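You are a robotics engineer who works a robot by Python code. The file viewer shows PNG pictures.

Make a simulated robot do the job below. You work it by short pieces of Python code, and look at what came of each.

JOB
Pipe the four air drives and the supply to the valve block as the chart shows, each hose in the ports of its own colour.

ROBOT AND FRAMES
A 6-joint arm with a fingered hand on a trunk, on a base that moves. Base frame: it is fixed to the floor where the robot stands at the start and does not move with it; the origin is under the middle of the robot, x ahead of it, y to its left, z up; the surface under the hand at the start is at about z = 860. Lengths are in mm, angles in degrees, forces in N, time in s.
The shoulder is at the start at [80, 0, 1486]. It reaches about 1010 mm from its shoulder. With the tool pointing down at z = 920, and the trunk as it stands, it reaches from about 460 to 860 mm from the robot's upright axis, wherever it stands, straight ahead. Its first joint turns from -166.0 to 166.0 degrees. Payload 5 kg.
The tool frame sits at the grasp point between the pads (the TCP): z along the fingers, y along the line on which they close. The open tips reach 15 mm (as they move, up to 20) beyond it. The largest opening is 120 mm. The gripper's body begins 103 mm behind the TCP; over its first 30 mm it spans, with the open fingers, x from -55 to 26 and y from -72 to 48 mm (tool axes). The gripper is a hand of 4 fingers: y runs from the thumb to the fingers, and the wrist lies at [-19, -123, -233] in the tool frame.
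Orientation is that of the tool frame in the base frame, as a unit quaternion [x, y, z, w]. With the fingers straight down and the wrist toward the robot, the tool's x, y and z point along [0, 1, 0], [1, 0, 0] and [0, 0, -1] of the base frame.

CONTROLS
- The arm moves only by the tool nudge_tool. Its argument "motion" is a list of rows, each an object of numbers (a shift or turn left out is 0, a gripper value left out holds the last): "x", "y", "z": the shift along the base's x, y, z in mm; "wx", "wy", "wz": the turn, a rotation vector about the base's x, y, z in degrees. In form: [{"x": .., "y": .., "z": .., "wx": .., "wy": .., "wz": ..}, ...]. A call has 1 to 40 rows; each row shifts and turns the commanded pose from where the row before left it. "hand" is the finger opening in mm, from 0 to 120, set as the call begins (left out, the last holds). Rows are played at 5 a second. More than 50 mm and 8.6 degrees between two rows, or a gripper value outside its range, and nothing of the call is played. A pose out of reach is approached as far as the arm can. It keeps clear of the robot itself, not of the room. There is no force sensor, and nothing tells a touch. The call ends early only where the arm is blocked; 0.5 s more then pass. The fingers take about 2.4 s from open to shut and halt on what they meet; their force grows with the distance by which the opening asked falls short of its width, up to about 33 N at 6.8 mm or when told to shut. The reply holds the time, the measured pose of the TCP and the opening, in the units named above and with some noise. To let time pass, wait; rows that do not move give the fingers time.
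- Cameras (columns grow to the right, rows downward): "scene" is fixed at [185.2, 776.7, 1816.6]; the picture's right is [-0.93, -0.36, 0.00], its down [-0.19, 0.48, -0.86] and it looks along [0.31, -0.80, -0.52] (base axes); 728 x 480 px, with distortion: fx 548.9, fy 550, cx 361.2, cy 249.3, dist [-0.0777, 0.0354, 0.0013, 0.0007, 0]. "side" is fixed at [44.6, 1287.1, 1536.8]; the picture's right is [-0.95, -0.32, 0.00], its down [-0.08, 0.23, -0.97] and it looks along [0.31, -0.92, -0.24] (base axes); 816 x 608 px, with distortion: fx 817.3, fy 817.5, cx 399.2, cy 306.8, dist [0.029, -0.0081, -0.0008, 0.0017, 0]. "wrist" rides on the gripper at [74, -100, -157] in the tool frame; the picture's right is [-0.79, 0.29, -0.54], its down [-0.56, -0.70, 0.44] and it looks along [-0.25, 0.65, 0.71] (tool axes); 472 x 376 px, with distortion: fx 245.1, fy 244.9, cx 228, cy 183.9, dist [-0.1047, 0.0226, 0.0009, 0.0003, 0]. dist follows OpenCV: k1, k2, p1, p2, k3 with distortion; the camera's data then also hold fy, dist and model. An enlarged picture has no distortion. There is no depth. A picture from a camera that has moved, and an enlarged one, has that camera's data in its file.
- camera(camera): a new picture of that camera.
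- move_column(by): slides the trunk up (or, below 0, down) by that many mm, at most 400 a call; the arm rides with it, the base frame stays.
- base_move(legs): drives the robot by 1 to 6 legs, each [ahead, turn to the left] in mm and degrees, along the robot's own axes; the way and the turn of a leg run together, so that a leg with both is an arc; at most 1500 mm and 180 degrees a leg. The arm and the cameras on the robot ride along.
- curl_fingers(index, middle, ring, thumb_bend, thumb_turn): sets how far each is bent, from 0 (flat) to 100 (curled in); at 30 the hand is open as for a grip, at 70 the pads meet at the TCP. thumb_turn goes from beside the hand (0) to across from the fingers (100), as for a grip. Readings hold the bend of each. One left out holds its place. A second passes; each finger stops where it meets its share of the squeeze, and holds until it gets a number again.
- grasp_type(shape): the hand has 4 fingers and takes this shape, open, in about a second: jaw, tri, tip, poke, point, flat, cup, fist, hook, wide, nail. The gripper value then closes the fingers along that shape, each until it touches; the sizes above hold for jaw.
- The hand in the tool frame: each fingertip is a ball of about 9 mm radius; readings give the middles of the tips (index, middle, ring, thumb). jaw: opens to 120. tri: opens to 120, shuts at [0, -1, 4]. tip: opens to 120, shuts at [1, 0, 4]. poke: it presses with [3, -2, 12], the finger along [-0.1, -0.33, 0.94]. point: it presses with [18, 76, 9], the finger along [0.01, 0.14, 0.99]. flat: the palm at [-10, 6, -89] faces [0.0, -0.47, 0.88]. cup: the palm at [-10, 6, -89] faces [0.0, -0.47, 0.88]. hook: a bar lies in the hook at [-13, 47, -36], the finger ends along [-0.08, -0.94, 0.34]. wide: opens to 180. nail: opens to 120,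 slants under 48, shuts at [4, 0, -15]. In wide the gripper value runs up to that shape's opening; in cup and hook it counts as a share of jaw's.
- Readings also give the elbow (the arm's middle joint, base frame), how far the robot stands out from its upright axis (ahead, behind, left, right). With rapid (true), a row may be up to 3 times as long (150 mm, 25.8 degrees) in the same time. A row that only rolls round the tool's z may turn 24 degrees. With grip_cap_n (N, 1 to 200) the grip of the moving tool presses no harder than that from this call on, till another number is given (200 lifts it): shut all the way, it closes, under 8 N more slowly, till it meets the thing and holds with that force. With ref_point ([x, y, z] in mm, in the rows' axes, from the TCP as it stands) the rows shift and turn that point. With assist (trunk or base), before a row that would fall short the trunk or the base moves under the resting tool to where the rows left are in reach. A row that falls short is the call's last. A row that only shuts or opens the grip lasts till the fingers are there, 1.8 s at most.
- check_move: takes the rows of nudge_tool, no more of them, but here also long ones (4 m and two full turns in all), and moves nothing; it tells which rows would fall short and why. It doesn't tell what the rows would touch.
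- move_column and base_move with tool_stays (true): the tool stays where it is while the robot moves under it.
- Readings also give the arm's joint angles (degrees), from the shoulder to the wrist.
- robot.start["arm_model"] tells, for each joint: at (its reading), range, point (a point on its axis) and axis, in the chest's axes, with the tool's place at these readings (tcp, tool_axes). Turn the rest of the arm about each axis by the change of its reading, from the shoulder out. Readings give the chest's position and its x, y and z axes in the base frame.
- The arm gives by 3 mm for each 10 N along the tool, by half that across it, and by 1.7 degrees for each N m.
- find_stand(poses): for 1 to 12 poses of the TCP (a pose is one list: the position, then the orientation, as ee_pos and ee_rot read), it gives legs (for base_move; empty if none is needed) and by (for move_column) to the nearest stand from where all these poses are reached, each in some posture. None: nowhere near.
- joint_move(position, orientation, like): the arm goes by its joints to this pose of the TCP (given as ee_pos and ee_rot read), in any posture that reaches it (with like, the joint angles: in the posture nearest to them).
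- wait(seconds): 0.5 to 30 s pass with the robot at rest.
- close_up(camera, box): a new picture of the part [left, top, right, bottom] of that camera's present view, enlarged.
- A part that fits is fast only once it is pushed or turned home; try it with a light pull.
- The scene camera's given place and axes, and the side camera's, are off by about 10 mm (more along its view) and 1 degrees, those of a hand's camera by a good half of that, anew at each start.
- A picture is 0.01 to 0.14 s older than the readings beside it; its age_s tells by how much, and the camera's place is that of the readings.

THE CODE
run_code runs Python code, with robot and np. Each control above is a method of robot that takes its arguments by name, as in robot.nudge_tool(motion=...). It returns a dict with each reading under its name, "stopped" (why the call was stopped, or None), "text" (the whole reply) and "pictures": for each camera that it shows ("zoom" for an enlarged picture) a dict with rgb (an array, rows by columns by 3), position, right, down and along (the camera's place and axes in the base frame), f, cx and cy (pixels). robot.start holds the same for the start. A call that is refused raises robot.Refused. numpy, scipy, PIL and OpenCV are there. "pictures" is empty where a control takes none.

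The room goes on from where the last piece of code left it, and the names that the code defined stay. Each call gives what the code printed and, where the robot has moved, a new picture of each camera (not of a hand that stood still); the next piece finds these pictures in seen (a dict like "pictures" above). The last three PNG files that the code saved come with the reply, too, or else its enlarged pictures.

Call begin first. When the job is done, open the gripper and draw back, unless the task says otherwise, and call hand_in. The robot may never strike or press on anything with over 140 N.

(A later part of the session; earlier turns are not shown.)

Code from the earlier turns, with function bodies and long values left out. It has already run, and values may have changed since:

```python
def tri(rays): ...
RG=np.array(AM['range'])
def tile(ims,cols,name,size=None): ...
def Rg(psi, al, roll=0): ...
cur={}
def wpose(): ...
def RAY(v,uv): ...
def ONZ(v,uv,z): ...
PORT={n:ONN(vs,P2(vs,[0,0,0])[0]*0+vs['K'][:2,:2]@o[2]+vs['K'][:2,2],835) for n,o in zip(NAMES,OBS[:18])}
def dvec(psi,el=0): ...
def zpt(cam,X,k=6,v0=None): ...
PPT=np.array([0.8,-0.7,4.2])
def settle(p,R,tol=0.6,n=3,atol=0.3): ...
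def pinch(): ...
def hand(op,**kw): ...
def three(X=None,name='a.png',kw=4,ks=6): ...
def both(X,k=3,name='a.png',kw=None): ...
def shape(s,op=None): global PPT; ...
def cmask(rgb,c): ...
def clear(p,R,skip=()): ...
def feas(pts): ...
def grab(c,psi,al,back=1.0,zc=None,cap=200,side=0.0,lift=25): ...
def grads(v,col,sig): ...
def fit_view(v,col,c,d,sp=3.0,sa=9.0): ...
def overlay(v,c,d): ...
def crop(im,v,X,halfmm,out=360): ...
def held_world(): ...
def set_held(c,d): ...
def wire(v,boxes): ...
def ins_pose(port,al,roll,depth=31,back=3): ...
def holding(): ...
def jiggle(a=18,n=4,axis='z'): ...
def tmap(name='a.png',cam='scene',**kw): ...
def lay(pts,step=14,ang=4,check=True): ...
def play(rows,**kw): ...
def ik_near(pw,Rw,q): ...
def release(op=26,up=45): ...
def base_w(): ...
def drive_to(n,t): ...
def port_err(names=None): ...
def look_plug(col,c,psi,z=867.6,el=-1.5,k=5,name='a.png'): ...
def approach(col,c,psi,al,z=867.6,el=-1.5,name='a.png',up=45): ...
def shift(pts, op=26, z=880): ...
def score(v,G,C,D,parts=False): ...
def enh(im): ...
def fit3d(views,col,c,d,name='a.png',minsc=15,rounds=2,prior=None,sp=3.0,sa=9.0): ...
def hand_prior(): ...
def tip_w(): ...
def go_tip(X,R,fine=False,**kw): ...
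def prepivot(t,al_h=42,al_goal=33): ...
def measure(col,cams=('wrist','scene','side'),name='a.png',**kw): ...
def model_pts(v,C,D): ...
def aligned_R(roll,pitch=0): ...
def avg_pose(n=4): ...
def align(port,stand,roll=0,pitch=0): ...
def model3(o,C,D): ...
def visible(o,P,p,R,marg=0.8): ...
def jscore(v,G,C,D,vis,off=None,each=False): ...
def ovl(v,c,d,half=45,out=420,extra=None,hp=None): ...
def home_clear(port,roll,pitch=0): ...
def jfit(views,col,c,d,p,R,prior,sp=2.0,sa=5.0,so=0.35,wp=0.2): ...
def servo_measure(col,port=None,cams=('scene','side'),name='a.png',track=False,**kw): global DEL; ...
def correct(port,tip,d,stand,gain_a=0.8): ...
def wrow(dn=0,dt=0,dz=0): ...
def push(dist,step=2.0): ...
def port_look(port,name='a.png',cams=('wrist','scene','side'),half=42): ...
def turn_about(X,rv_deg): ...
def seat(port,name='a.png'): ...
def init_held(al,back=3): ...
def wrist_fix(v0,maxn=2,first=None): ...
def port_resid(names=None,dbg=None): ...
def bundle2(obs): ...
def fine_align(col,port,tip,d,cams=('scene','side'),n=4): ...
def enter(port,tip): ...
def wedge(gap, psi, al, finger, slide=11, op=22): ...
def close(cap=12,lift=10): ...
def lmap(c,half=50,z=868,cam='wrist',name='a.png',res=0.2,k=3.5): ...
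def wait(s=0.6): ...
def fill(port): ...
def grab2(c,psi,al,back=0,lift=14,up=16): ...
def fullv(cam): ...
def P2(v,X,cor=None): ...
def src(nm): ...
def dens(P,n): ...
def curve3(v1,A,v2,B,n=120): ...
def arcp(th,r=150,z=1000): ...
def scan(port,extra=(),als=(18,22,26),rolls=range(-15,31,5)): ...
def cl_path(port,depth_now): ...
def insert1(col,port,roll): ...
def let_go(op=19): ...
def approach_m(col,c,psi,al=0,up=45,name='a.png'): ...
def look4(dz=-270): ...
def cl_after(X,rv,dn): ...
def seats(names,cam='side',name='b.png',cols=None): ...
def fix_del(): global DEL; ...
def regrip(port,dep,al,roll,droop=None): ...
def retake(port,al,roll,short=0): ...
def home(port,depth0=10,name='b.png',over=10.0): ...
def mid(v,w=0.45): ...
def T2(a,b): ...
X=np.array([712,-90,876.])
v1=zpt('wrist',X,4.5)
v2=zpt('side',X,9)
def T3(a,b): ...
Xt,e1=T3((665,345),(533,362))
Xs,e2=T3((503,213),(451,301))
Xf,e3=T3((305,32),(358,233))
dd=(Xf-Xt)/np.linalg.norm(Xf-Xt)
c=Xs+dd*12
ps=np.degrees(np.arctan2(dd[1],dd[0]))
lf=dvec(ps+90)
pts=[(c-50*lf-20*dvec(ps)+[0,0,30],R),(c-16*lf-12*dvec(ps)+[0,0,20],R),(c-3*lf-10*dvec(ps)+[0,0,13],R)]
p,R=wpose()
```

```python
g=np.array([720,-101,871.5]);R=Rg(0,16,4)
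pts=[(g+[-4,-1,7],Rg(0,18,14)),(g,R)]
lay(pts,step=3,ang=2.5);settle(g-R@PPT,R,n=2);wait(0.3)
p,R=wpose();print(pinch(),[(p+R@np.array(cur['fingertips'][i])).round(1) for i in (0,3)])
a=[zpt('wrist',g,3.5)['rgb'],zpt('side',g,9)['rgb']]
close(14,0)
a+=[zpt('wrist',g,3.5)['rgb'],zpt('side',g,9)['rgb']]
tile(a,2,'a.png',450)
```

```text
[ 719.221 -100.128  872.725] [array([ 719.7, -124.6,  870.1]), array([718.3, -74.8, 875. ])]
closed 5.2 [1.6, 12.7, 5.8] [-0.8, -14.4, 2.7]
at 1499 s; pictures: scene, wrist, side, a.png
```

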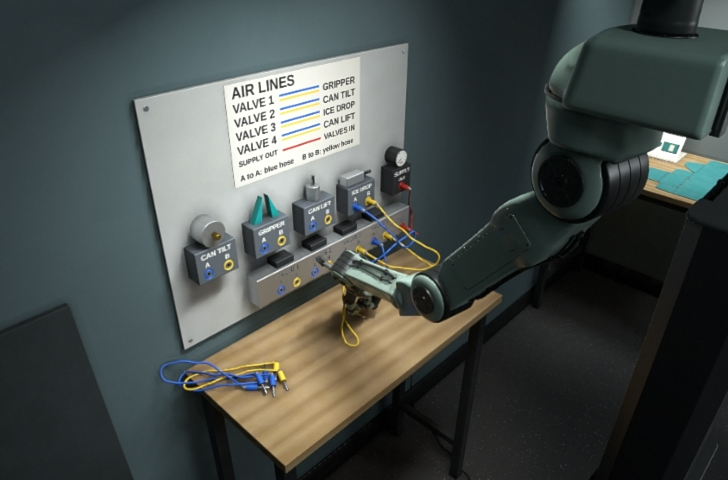

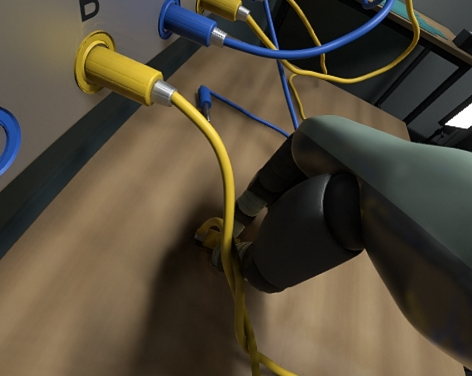

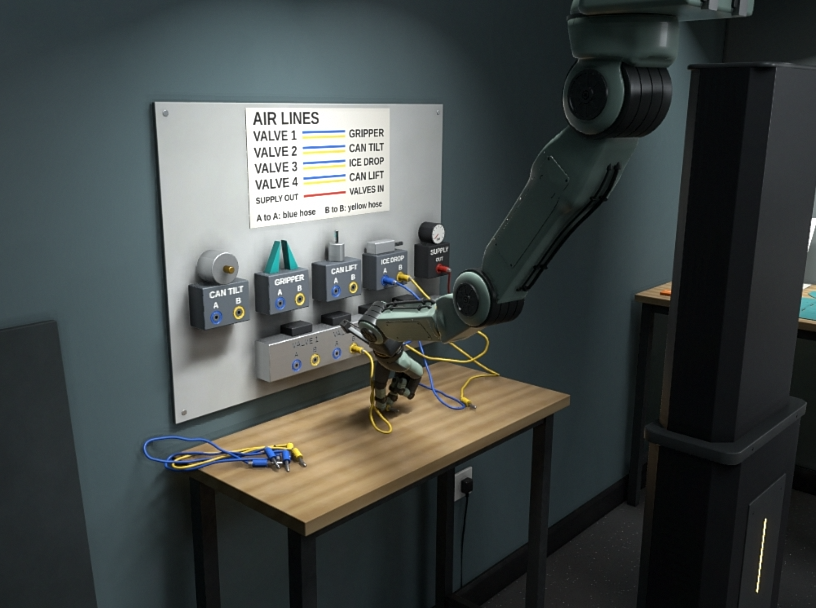

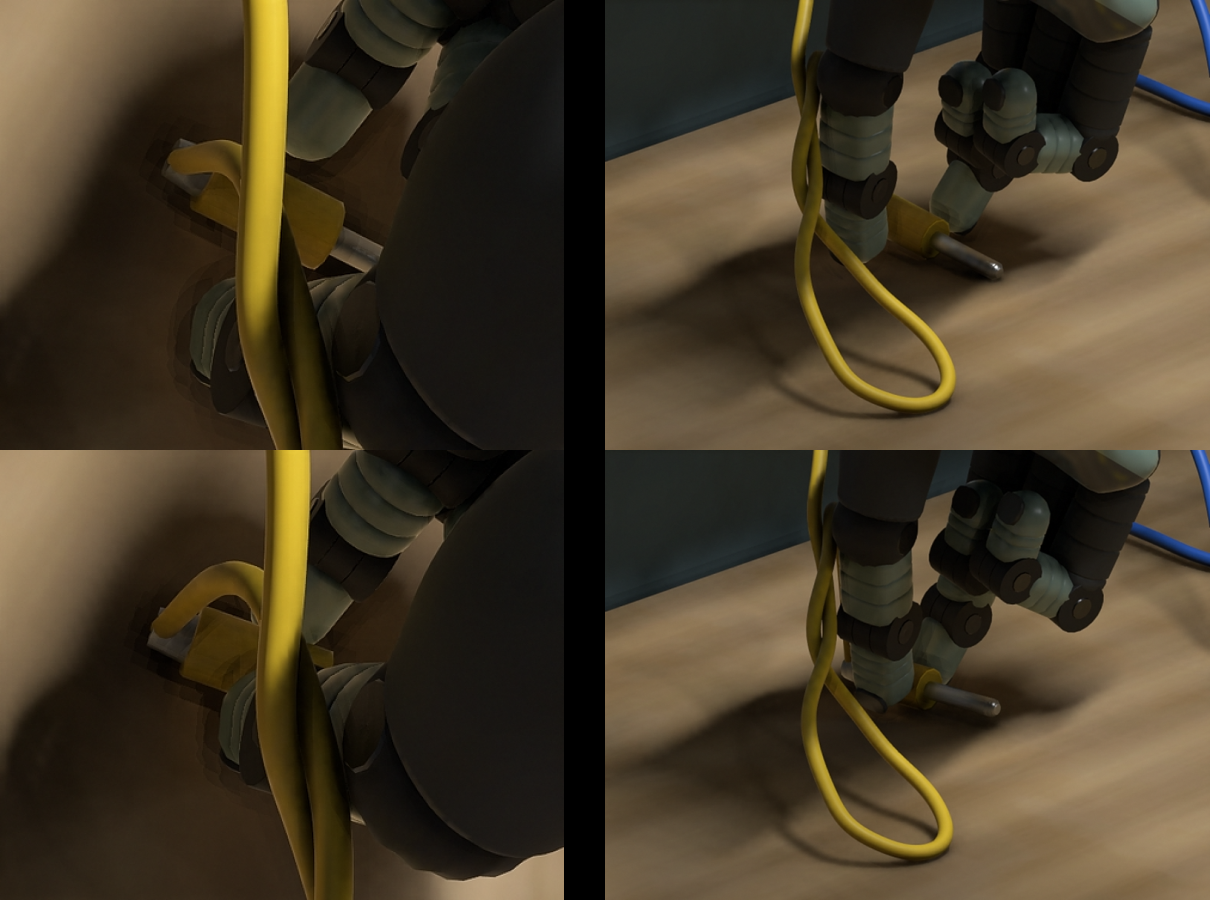

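```python
def ft(): return round(cur['fingertips'][0][1]-cur['fingertips'][3][1],1)
for pt,R in [((705,-112,876),Rg(5,14,4)),((680,-130,880),Rg(12,12,2)),((650,-145,884),Rg(18,10,0))]:
    lay([(np.array(pt,float),R)],step=6);wait(0.3);print(cur['opening'],ft())
    if ft()<22: break
vs=both(np.array([670,-100,910.]),4.5,'a.png')
```

```text
3.1 27.4
3.2 26.9
3.9 26.7
at 1506 s; pictures: scene, wrist, side, a.png
```

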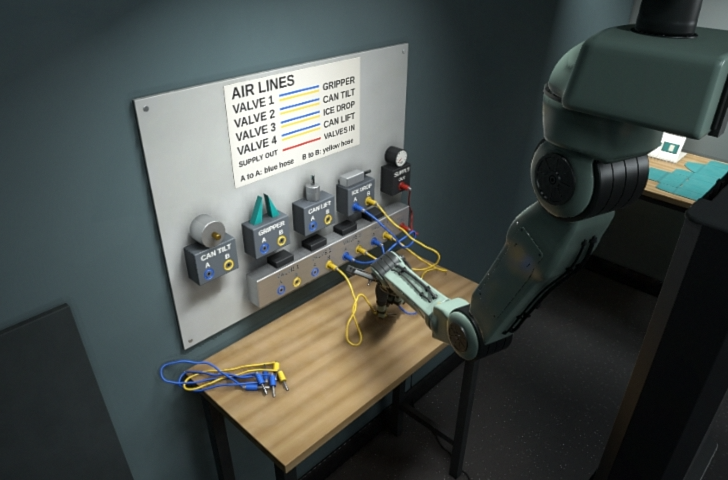

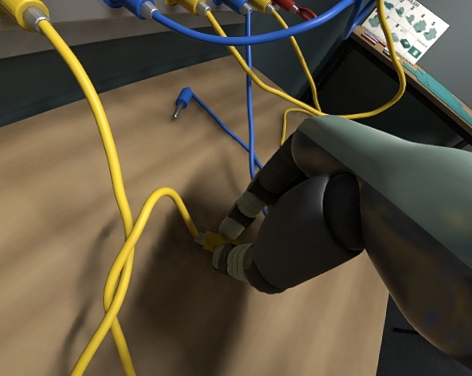

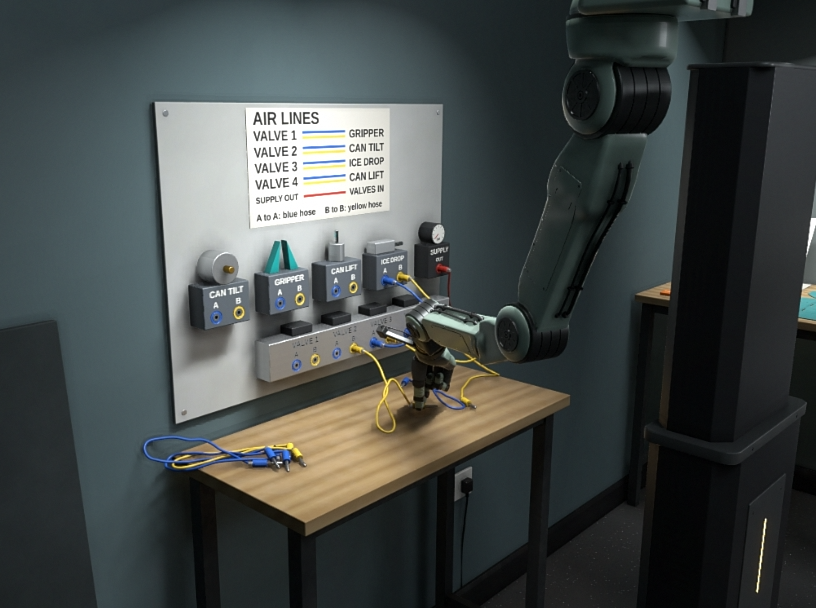

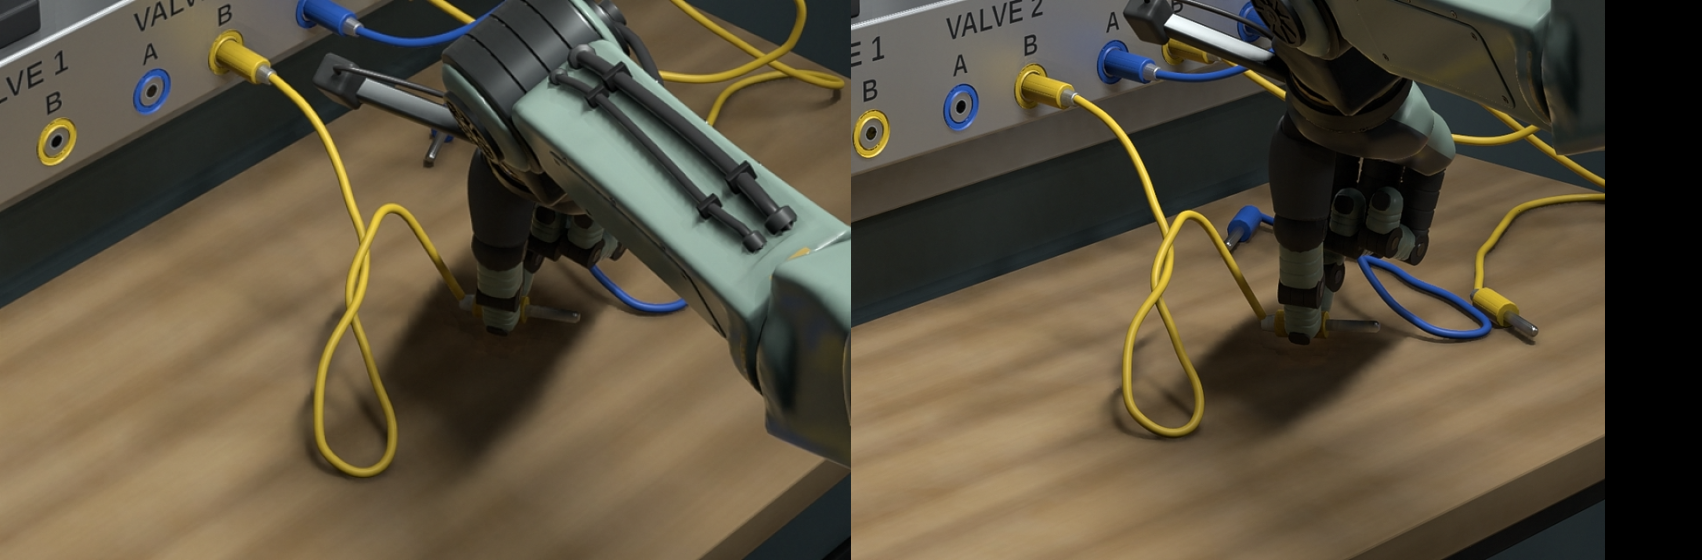

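```python
pts=[((600,-160,890),Rg(22,10,0)),((550,-160,895),Rg(22,10,0)),((510,-140,900),Rg(18,10,0))]
feas([(np.array(a,float),b) for a,b in pts])
for pt,R in pts:
    lay([(np.array(pt,float),R)],step=7);wait(0.3);print(cur['opening'],ft())
    if ft()<22: break
vs=both(np.array([640,-90,910.]),4,'a.png')
```

```text
[ 600. -160.  890.] margin 28 jump 6 [ 23.  10.   0.  80. -22. -58.  53.] (58.1, 'rPIP', 'table')
[ 550. -160.  895.] margin 22 jump 5 [ 26.   4.   0.  89. -20. -60.  49.] (63.6, 'rPIP', 'table')
[ 510. -140.  900.] margin 16 jump 4 [ 24.  -2.   0.  97. -22. -63.  54.] (68.6, 'rPIP', 'table')
3.3 25.7
3.3 25.7
3.3 25.7
at 1513 s; pictures: scene, wrist, side, a.png
```

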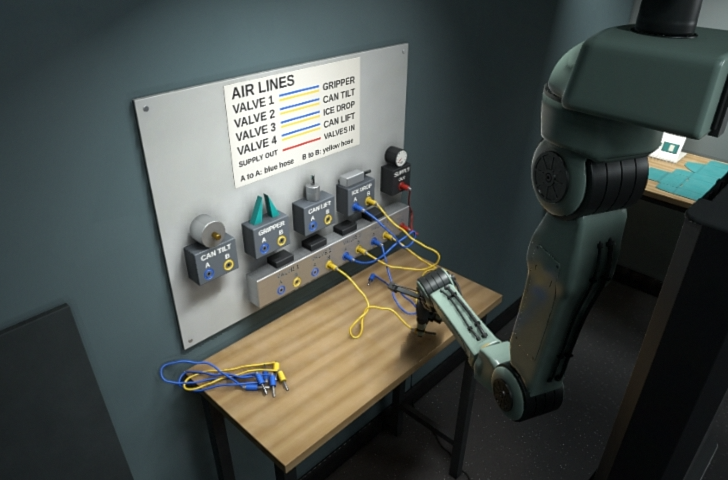

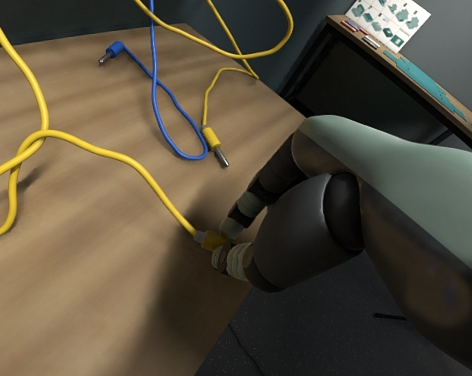

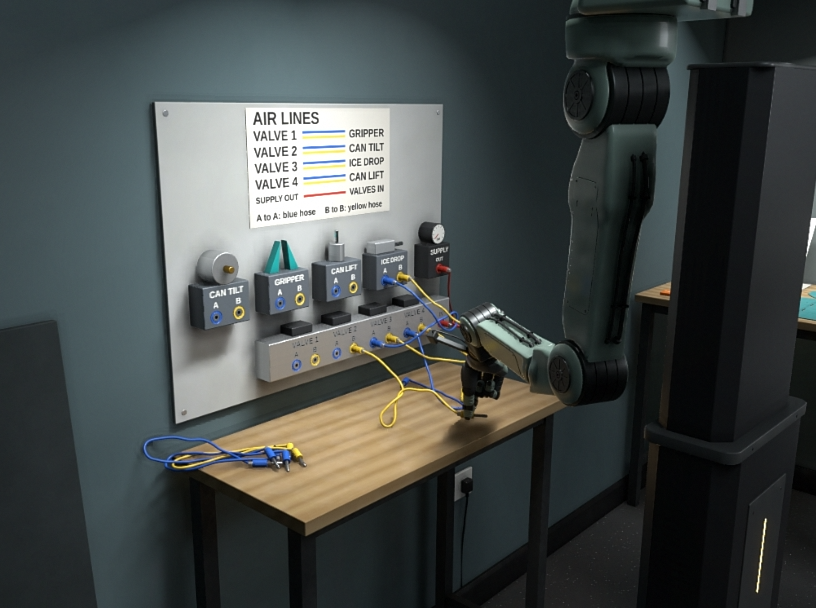

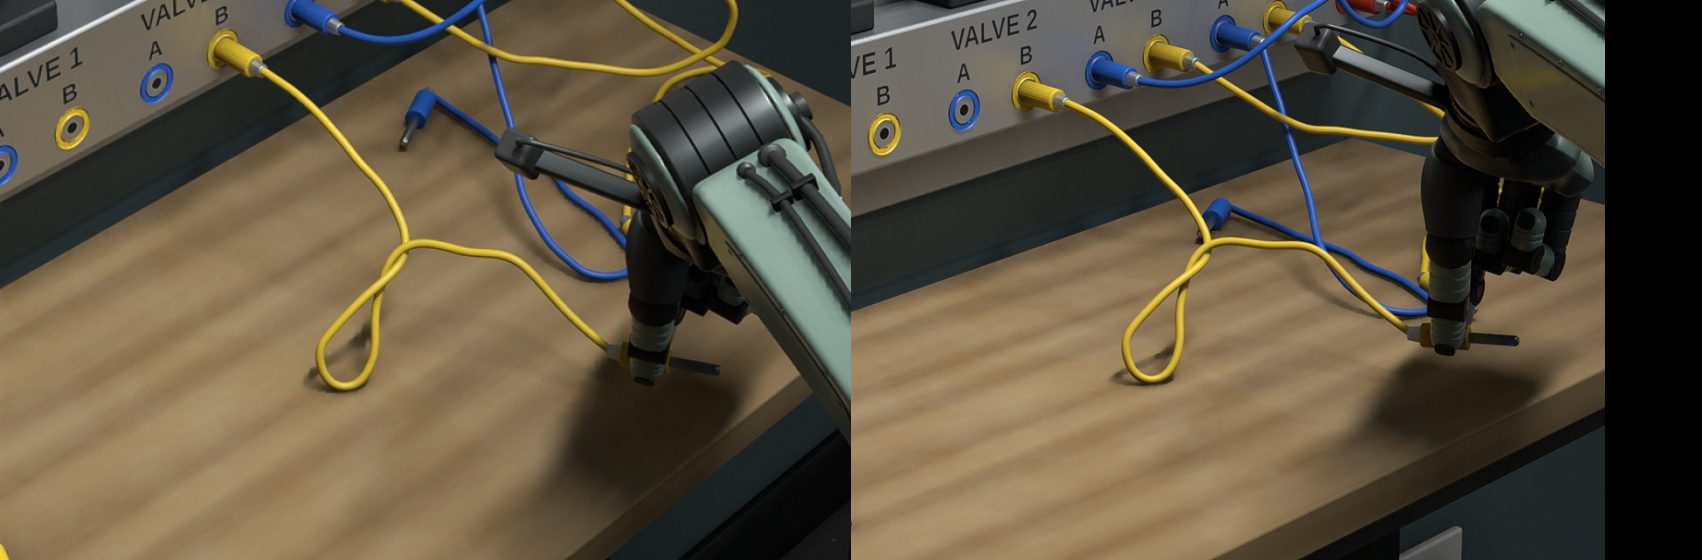

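```python
pts=[((535,-125,885),Rg(5,10,0)),((560,-115,874.5),Rg(-3,10,0))]
for pt,R in pts:
    lay([(np.array(pt,float),R)],step=6);wait(0.3);print(cur['opening'],ft())
hand(30,grip_cap_n=200);wait(0.5)
play([dict(z=15)]*4+[{}]);wait(1)
vs=both(np.array([640,-90,910.]),4,'a.png')
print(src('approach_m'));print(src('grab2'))
```

```text
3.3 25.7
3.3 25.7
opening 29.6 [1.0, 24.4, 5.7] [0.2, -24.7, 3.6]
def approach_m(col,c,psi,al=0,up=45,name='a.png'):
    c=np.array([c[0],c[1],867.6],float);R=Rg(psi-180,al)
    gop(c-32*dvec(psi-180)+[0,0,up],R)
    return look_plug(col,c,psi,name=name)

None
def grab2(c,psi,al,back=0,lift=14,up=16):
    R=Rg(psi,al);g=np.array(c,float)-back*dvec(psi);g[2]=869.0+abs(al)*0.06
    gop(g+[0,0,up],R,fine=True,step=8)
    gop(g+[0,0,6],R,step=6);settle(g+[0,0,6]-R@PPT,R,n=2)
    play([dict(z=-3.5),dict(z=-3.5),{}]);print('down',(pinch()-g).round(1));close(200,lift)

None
at 1522 s; pictures: scene, wrist, side, a.png
```

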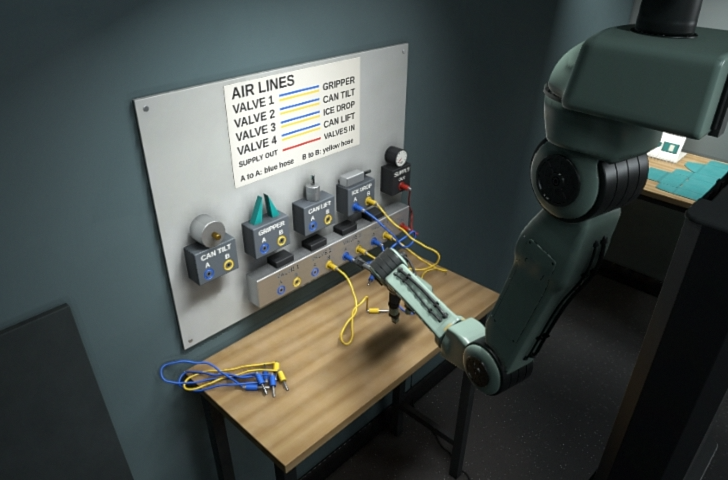

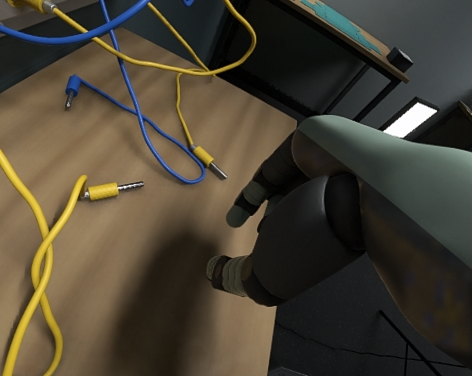

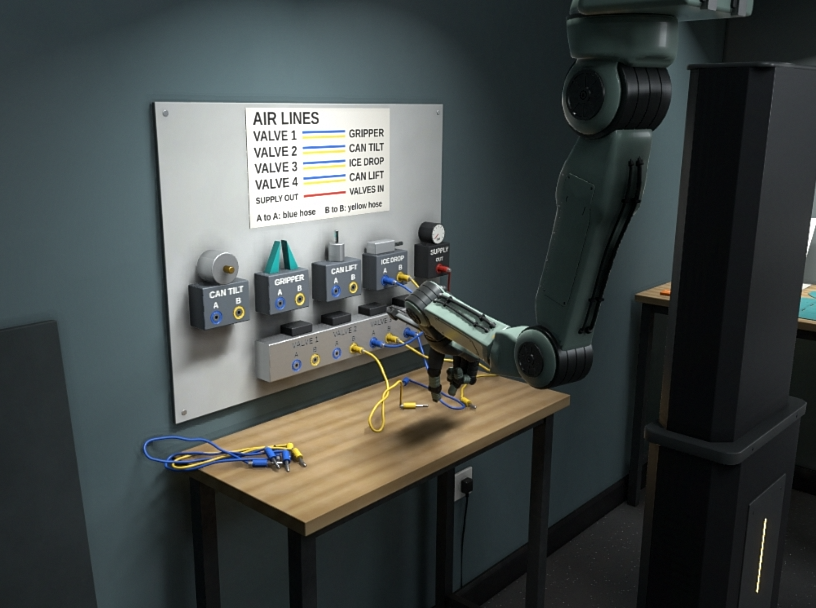

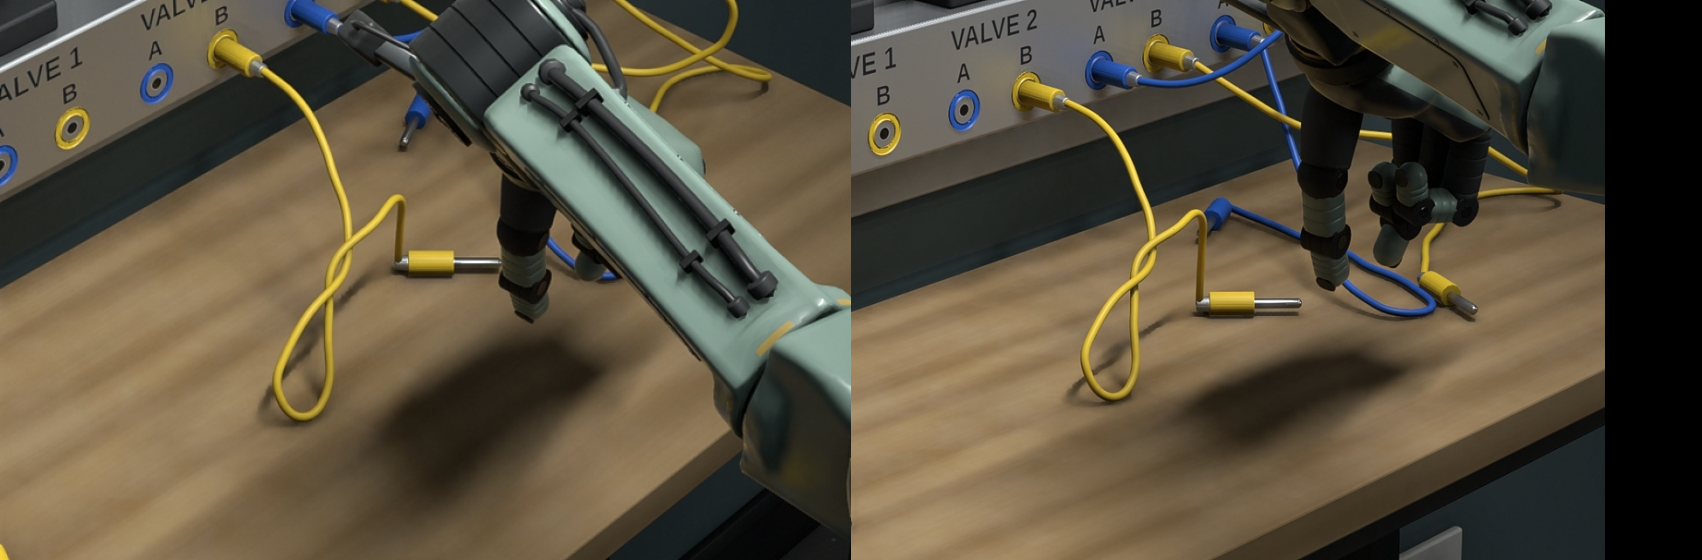

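```python
v=vs[1];Xs=ONZ(v,np.array([1232-851,303])*606/560,867.6);Xt=ONZ(v,np.array([1300-851,303])*606/560,867.6);ps=np.degrees(np.arctan2(*(Xt-Xs)[[1,0]]))%360;print(Xs,ps)
shape('nail',26)
c,psi=approach_m('y',Xs,ps,8)
```

```text
[ 686.703 -147.222  867.6  ] 222.6775312878951
opening 26.4 [4.2, 22.1, -15.0] [2.2, -23.1, -17.0]
plug [ 686.  -144.5  867.6  224.1   -1.5] err 0.17
at 1529 s; pictures: scene, wrist, side, a.png
```

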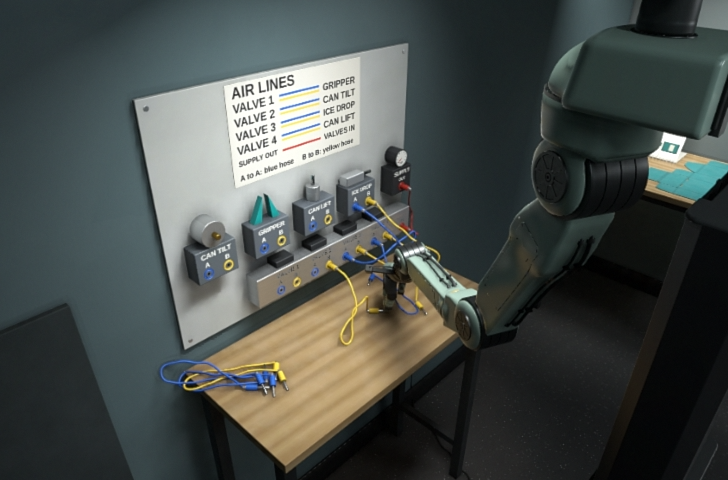

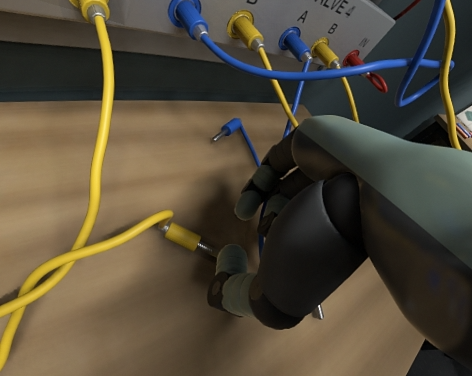

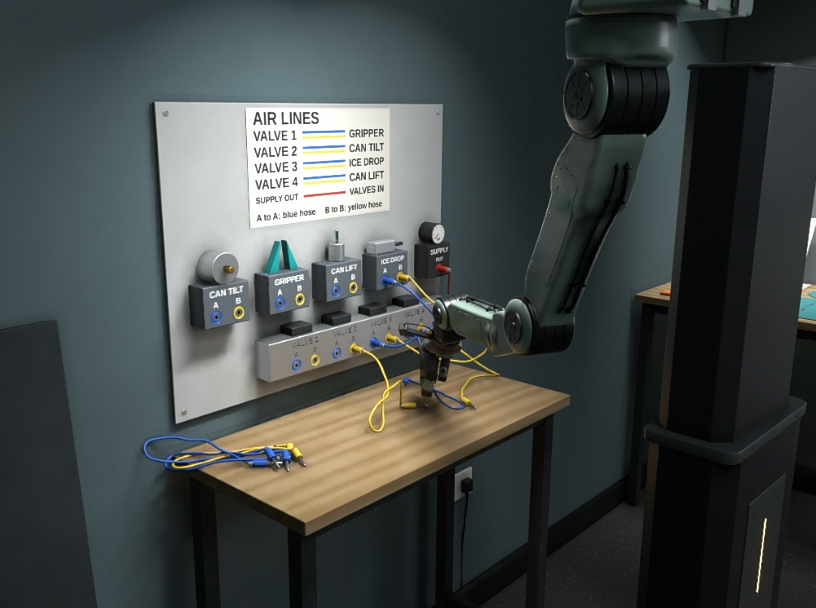

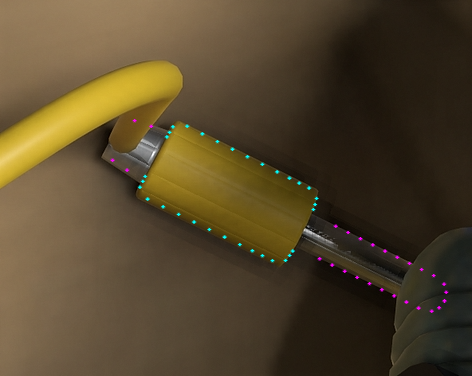

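```python
grab2(c,psi-180,12,back=0,lift=16,up=22)
pts=[(np.array([620,-150,930.]),Rg(30,15)),(np.array([580,-110,1020.]),Rg(10,25)),(np.array([560,20,1040.]),Rg(-25,30))]
feas(pts)
if cur['opening']>3:
    lay(pts[:2],step=12);wait(0.5);print(cur['opening'])
vs=both(np.array([650,-70,950.]),3.6,'a.png')
```

```text
down [ 0.9  0.8 -0.5]
closed 8.8 [6.0, 11.3, -14.3] [2.5, -16.1, -17.8]
lifted 7.5
[ 620. -150.  930.] margin 28 jump 9 [ 25.  10.   0.  82. -12. -55.  42.] (48.0, 'rPIP', 'table')
[ 580. -110. 1020.] margin 19 jump 7 [ 17.   1.   0. 106. -23. -70.  70.] (97.7, 'rPIP', 'table')
[ 560.   20. 1040.] margin 12 jump 10 [ -11.    6.    0.  102.  -48. -103.  122.] (161.4, 'rPIP', 'table')
7.1
at 1543 s; pictures: scene, wrist, side, a.png
```

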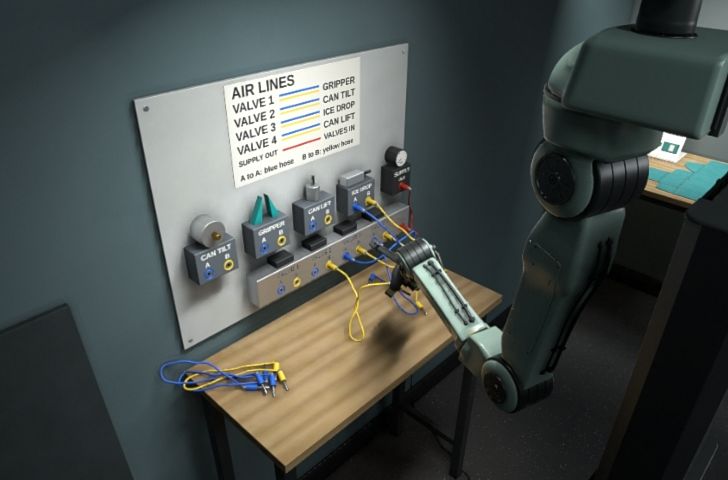

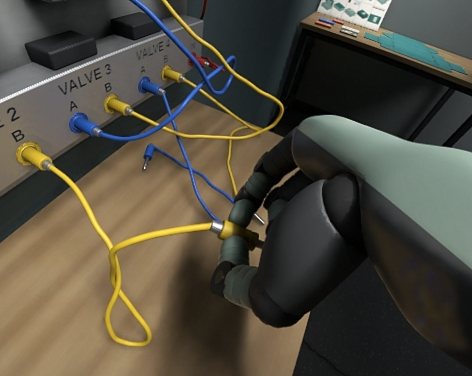

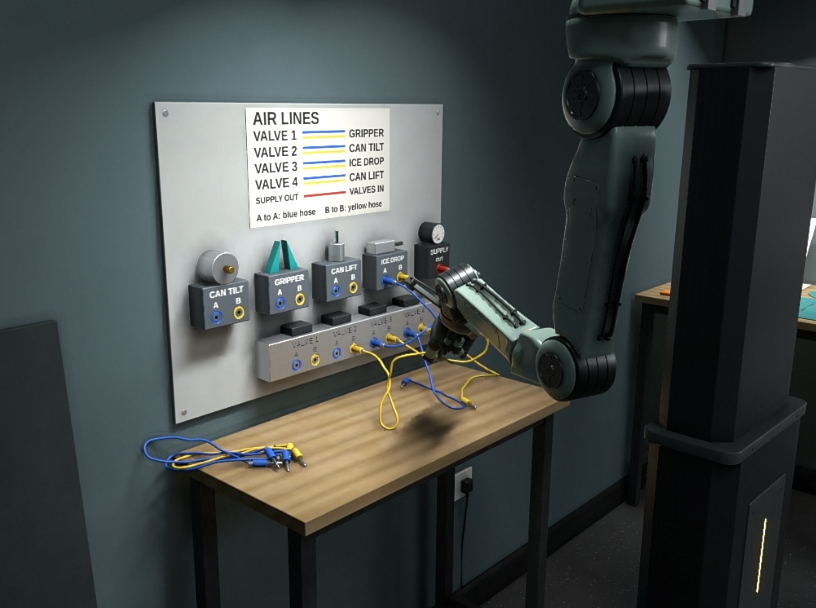

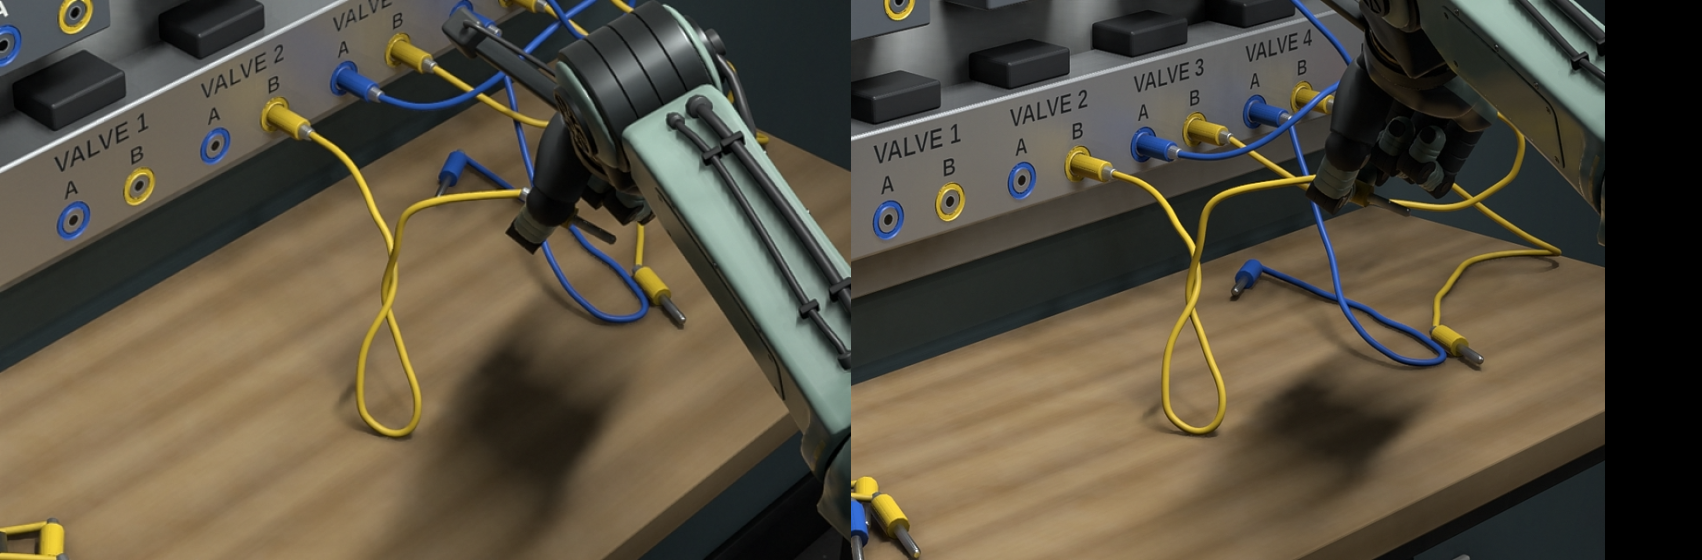

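```python
pts=[(np.array([610,-40,1030.]),Rg(-10,30)),(np.array([620,60,1000.]),Rg(-35,30)),(np.array([610,130,950.]),Rg(-40,25))]
feas(pts)
lay(pts,step=12);wait(0.5);print(cur['opening'])
vs=both(np.array([650,-20,950.]),3.6,'a.png')
```

```text
[ 610.  -40. 1030.] margin 20 jump 10 [  0.   6.   0. 100. -41. -84. 105.] (161.2, 'rPIP', 'table')
[ 620.   60. 1000.] margin 10 jump 7 [ -15.   19.    0.   77.  -46. -105.  140.] (124.7, 'cam-11-1', 'grip')
[610. 130. 950.] margin 8 jump 6 [ -21.   26.    0.   60.  -39. -107.  153.] (88.6, 'rPIP', 'table')
7.2
at 1548 s; pictures: scene, wrist, side, a.png
```

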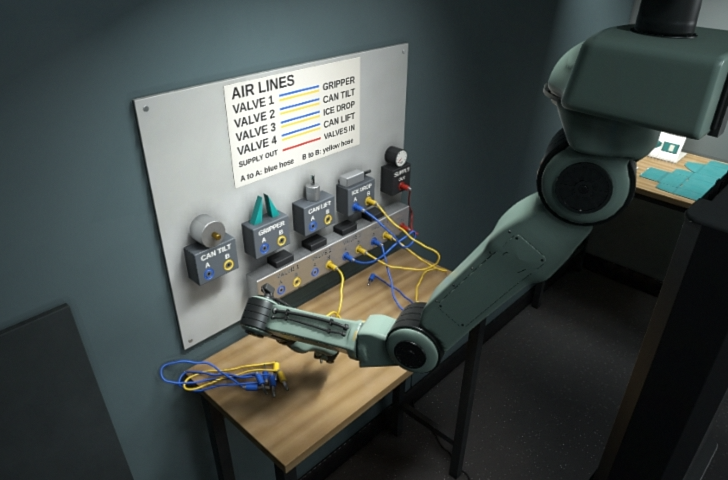

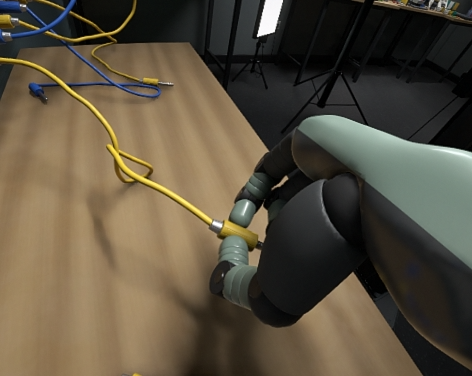

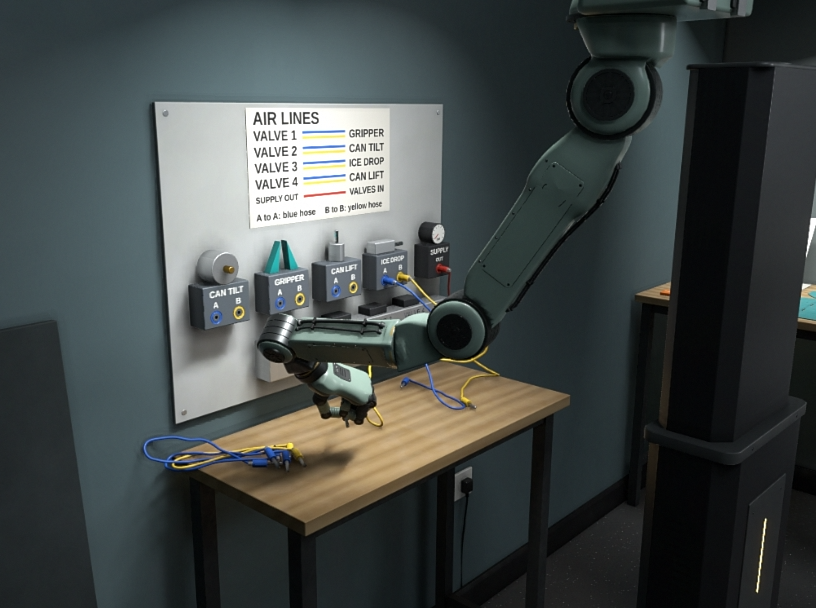

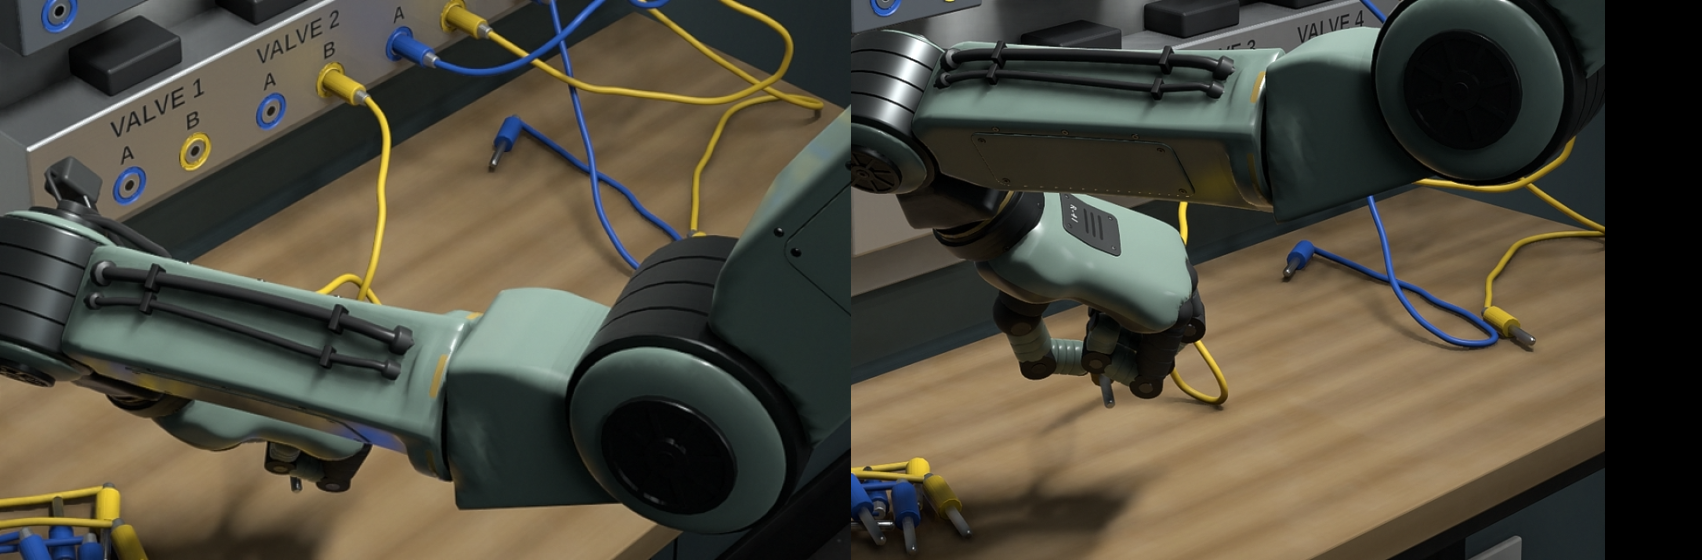

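```python
pts=[(np.array([540,180,970.]),Rg(-30,25)),(np.array([500,210,980.]),Rg(-25,25))]
feas(pts);ims=[]
ims.append(zpt('wrist',np.array([690,-10,930.]),3)['rgb'])
for pt in pts:
    lay([pt],step=8);wait(0.7);print(cur['opening'])
    ims.append(zpt('wrist',np.array([660,30,940.]),3)['rgb'])
tile(ims,3,'a.png',480)
```

```text
[540. 180. 970.] margin 1 jump 8 [ -30.   14.    0.   82.  -41. -114.  146.] (94.7, 'rPIP', 'table')
[500. 210. 980.] margin -2 jump 4 [ -36.    9.    0.   90.  -42. -117.  145.] (113.7, 'rPIP', 'table')
7.2
Traceback (most recent call last):
  File "code213", line 6, in <module>
    lay([pt],step=8);wait(0.7);print(cur['opening'])
    ~~~^^^^^^^^^^^^^
  File "code39", line 7, in lay
    if mm<0.2 or jm>25 or cl[0]<min(3,clear(p0,R0)[0]-1): raise Exception('lay infeasible %s %s %s'%(mm,jm,cl))
                                                          ^^^^^^^^^^^^^^^^^^^^^^^^^^^^^^^^^^^^^^^^^^^^^^^^^^^^^
Exception: lay infeasible -1.937828152218998 1.3324493447651946 (109.6, 'rPIP', 'table')
at 1552 s; pictures: scene, wrist, side, 3298_zoom.png, 3303_zoom.png
```

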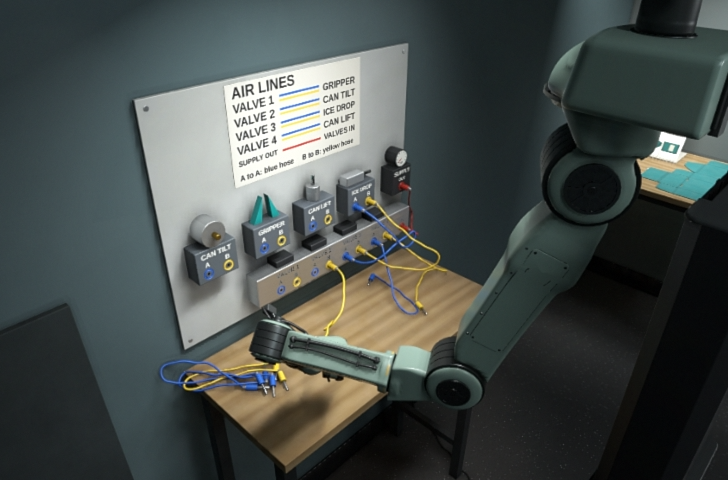

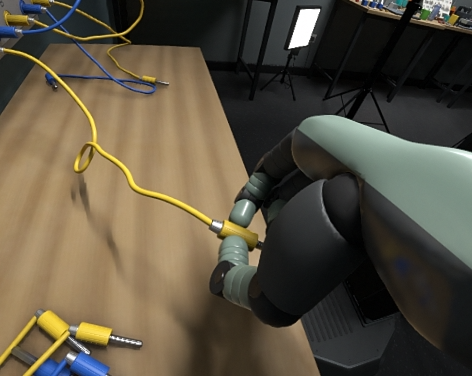

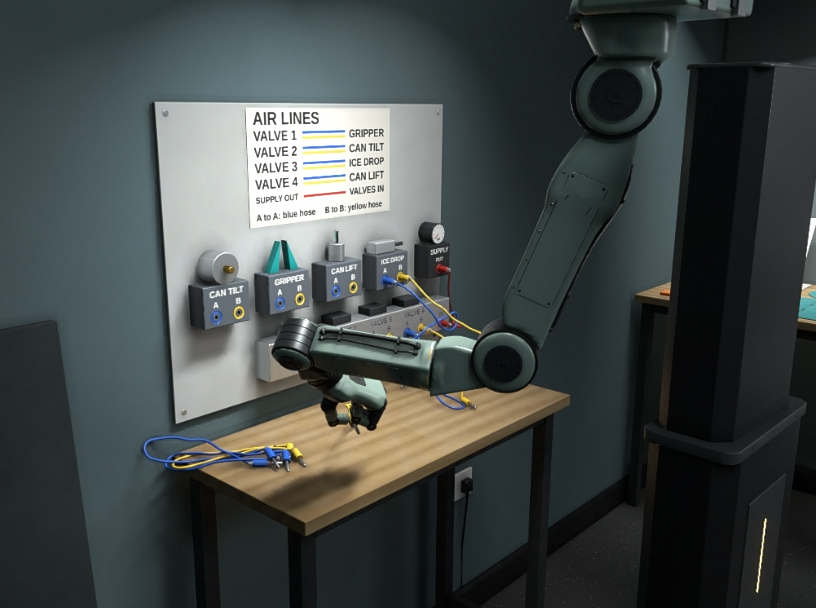

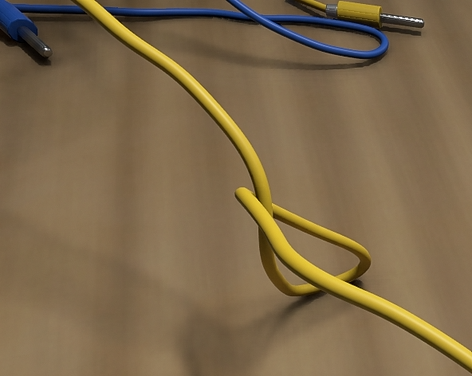

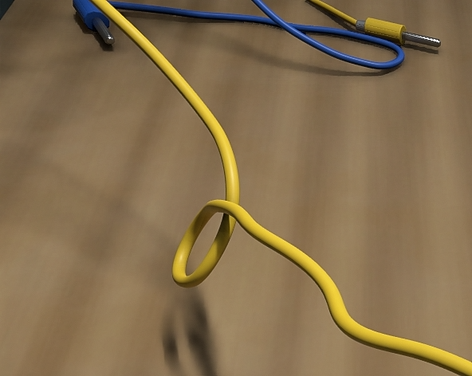

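```python
F=PORT['V2B']+[-37,0,0]
for pt,R in [((500,200,930),Rg(-25,25)),((480,200,930),Rg(-25,20,15)),((470,220,930),Rg(-30,20,25)),((450,240,930),Rg(-30,20,30)),((500,280,950),Rg(-30,20,30)),((540,300,950),Rg(-35,20,30))]:
    print(round(np.linalg.norm(np.array(pt)-F)-22),end=' ');feas([(np.array(pt,float),R)])
print(RG)
```

```text
387 [500. 200. 930.] margin 3 jump 2 [ -35.    8.    0.   82.  -40. -110.  150.] (70.8, 'rDIP', 'table')
401 [480. 200. 930.] margin 3 jump 6 [ -30.    0.    0.   97.  -28. -106.  147.] (74.2, 'rPIP', 'table')
422 [470. 220. 930.] margin 3 jump 5 [ -31.   -3.    0.  102.  -21. -102.  155.] (73.2, 'iPIP', 'table')
450 [450. 240. 930.] margin 2 jump 5 [-33.  -6.   0. 106. -18. -99. 160.] (78.6, 'iPIP', 'table')
446 [500. 280. 950.] margin 2 jump 4 [ -34.    3.    0.   99.  -18. -102.  160.] (75.3, 'rPIP', 'table')
440 [540. 300. 950.] margin 2 jump 4 [ -34.   10.    0.   90.  -18. -102.  165.] (71.8, 'rPIP', 'table')
[[-164.  164.]
 [ -66.  124.]
 [   0.    0.]
 [   2.  147.]
 [-164.  164.]
 [-115.  115.]
 [-172.  172.]]
at 1552 s; pictures: none, as the robot has not moved
```

```python
ims=[]
for pt,R in [((520,190,945),Rg(-30,22,12)),((500,205,935),Rg(-30,20,22)),((485,215,932),Rg(-32,20,28))]:
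    lay([(np.array(pt,float),R)],step=5);wait(0.8);print(round(np.linalg.norm(np.array(pt)-F)-22),cur['opening'],ft(),(pinch()-pt).round(1))
    ims.append(zpt('wrist',np.array([620,70,945.]),2.2)['rgb'])
tile(ims,3,'a.png',480)
```

```text
364 7.2 27.9 [-1.2 -0.6  0.9]
390 7.2 26.2 [ 0.7  1.4 -1.2]
408 7.2 26.2 [-1.  -0.2 -0.1]
at 1559 s; pictures: scene, wrist, side, a.png
```

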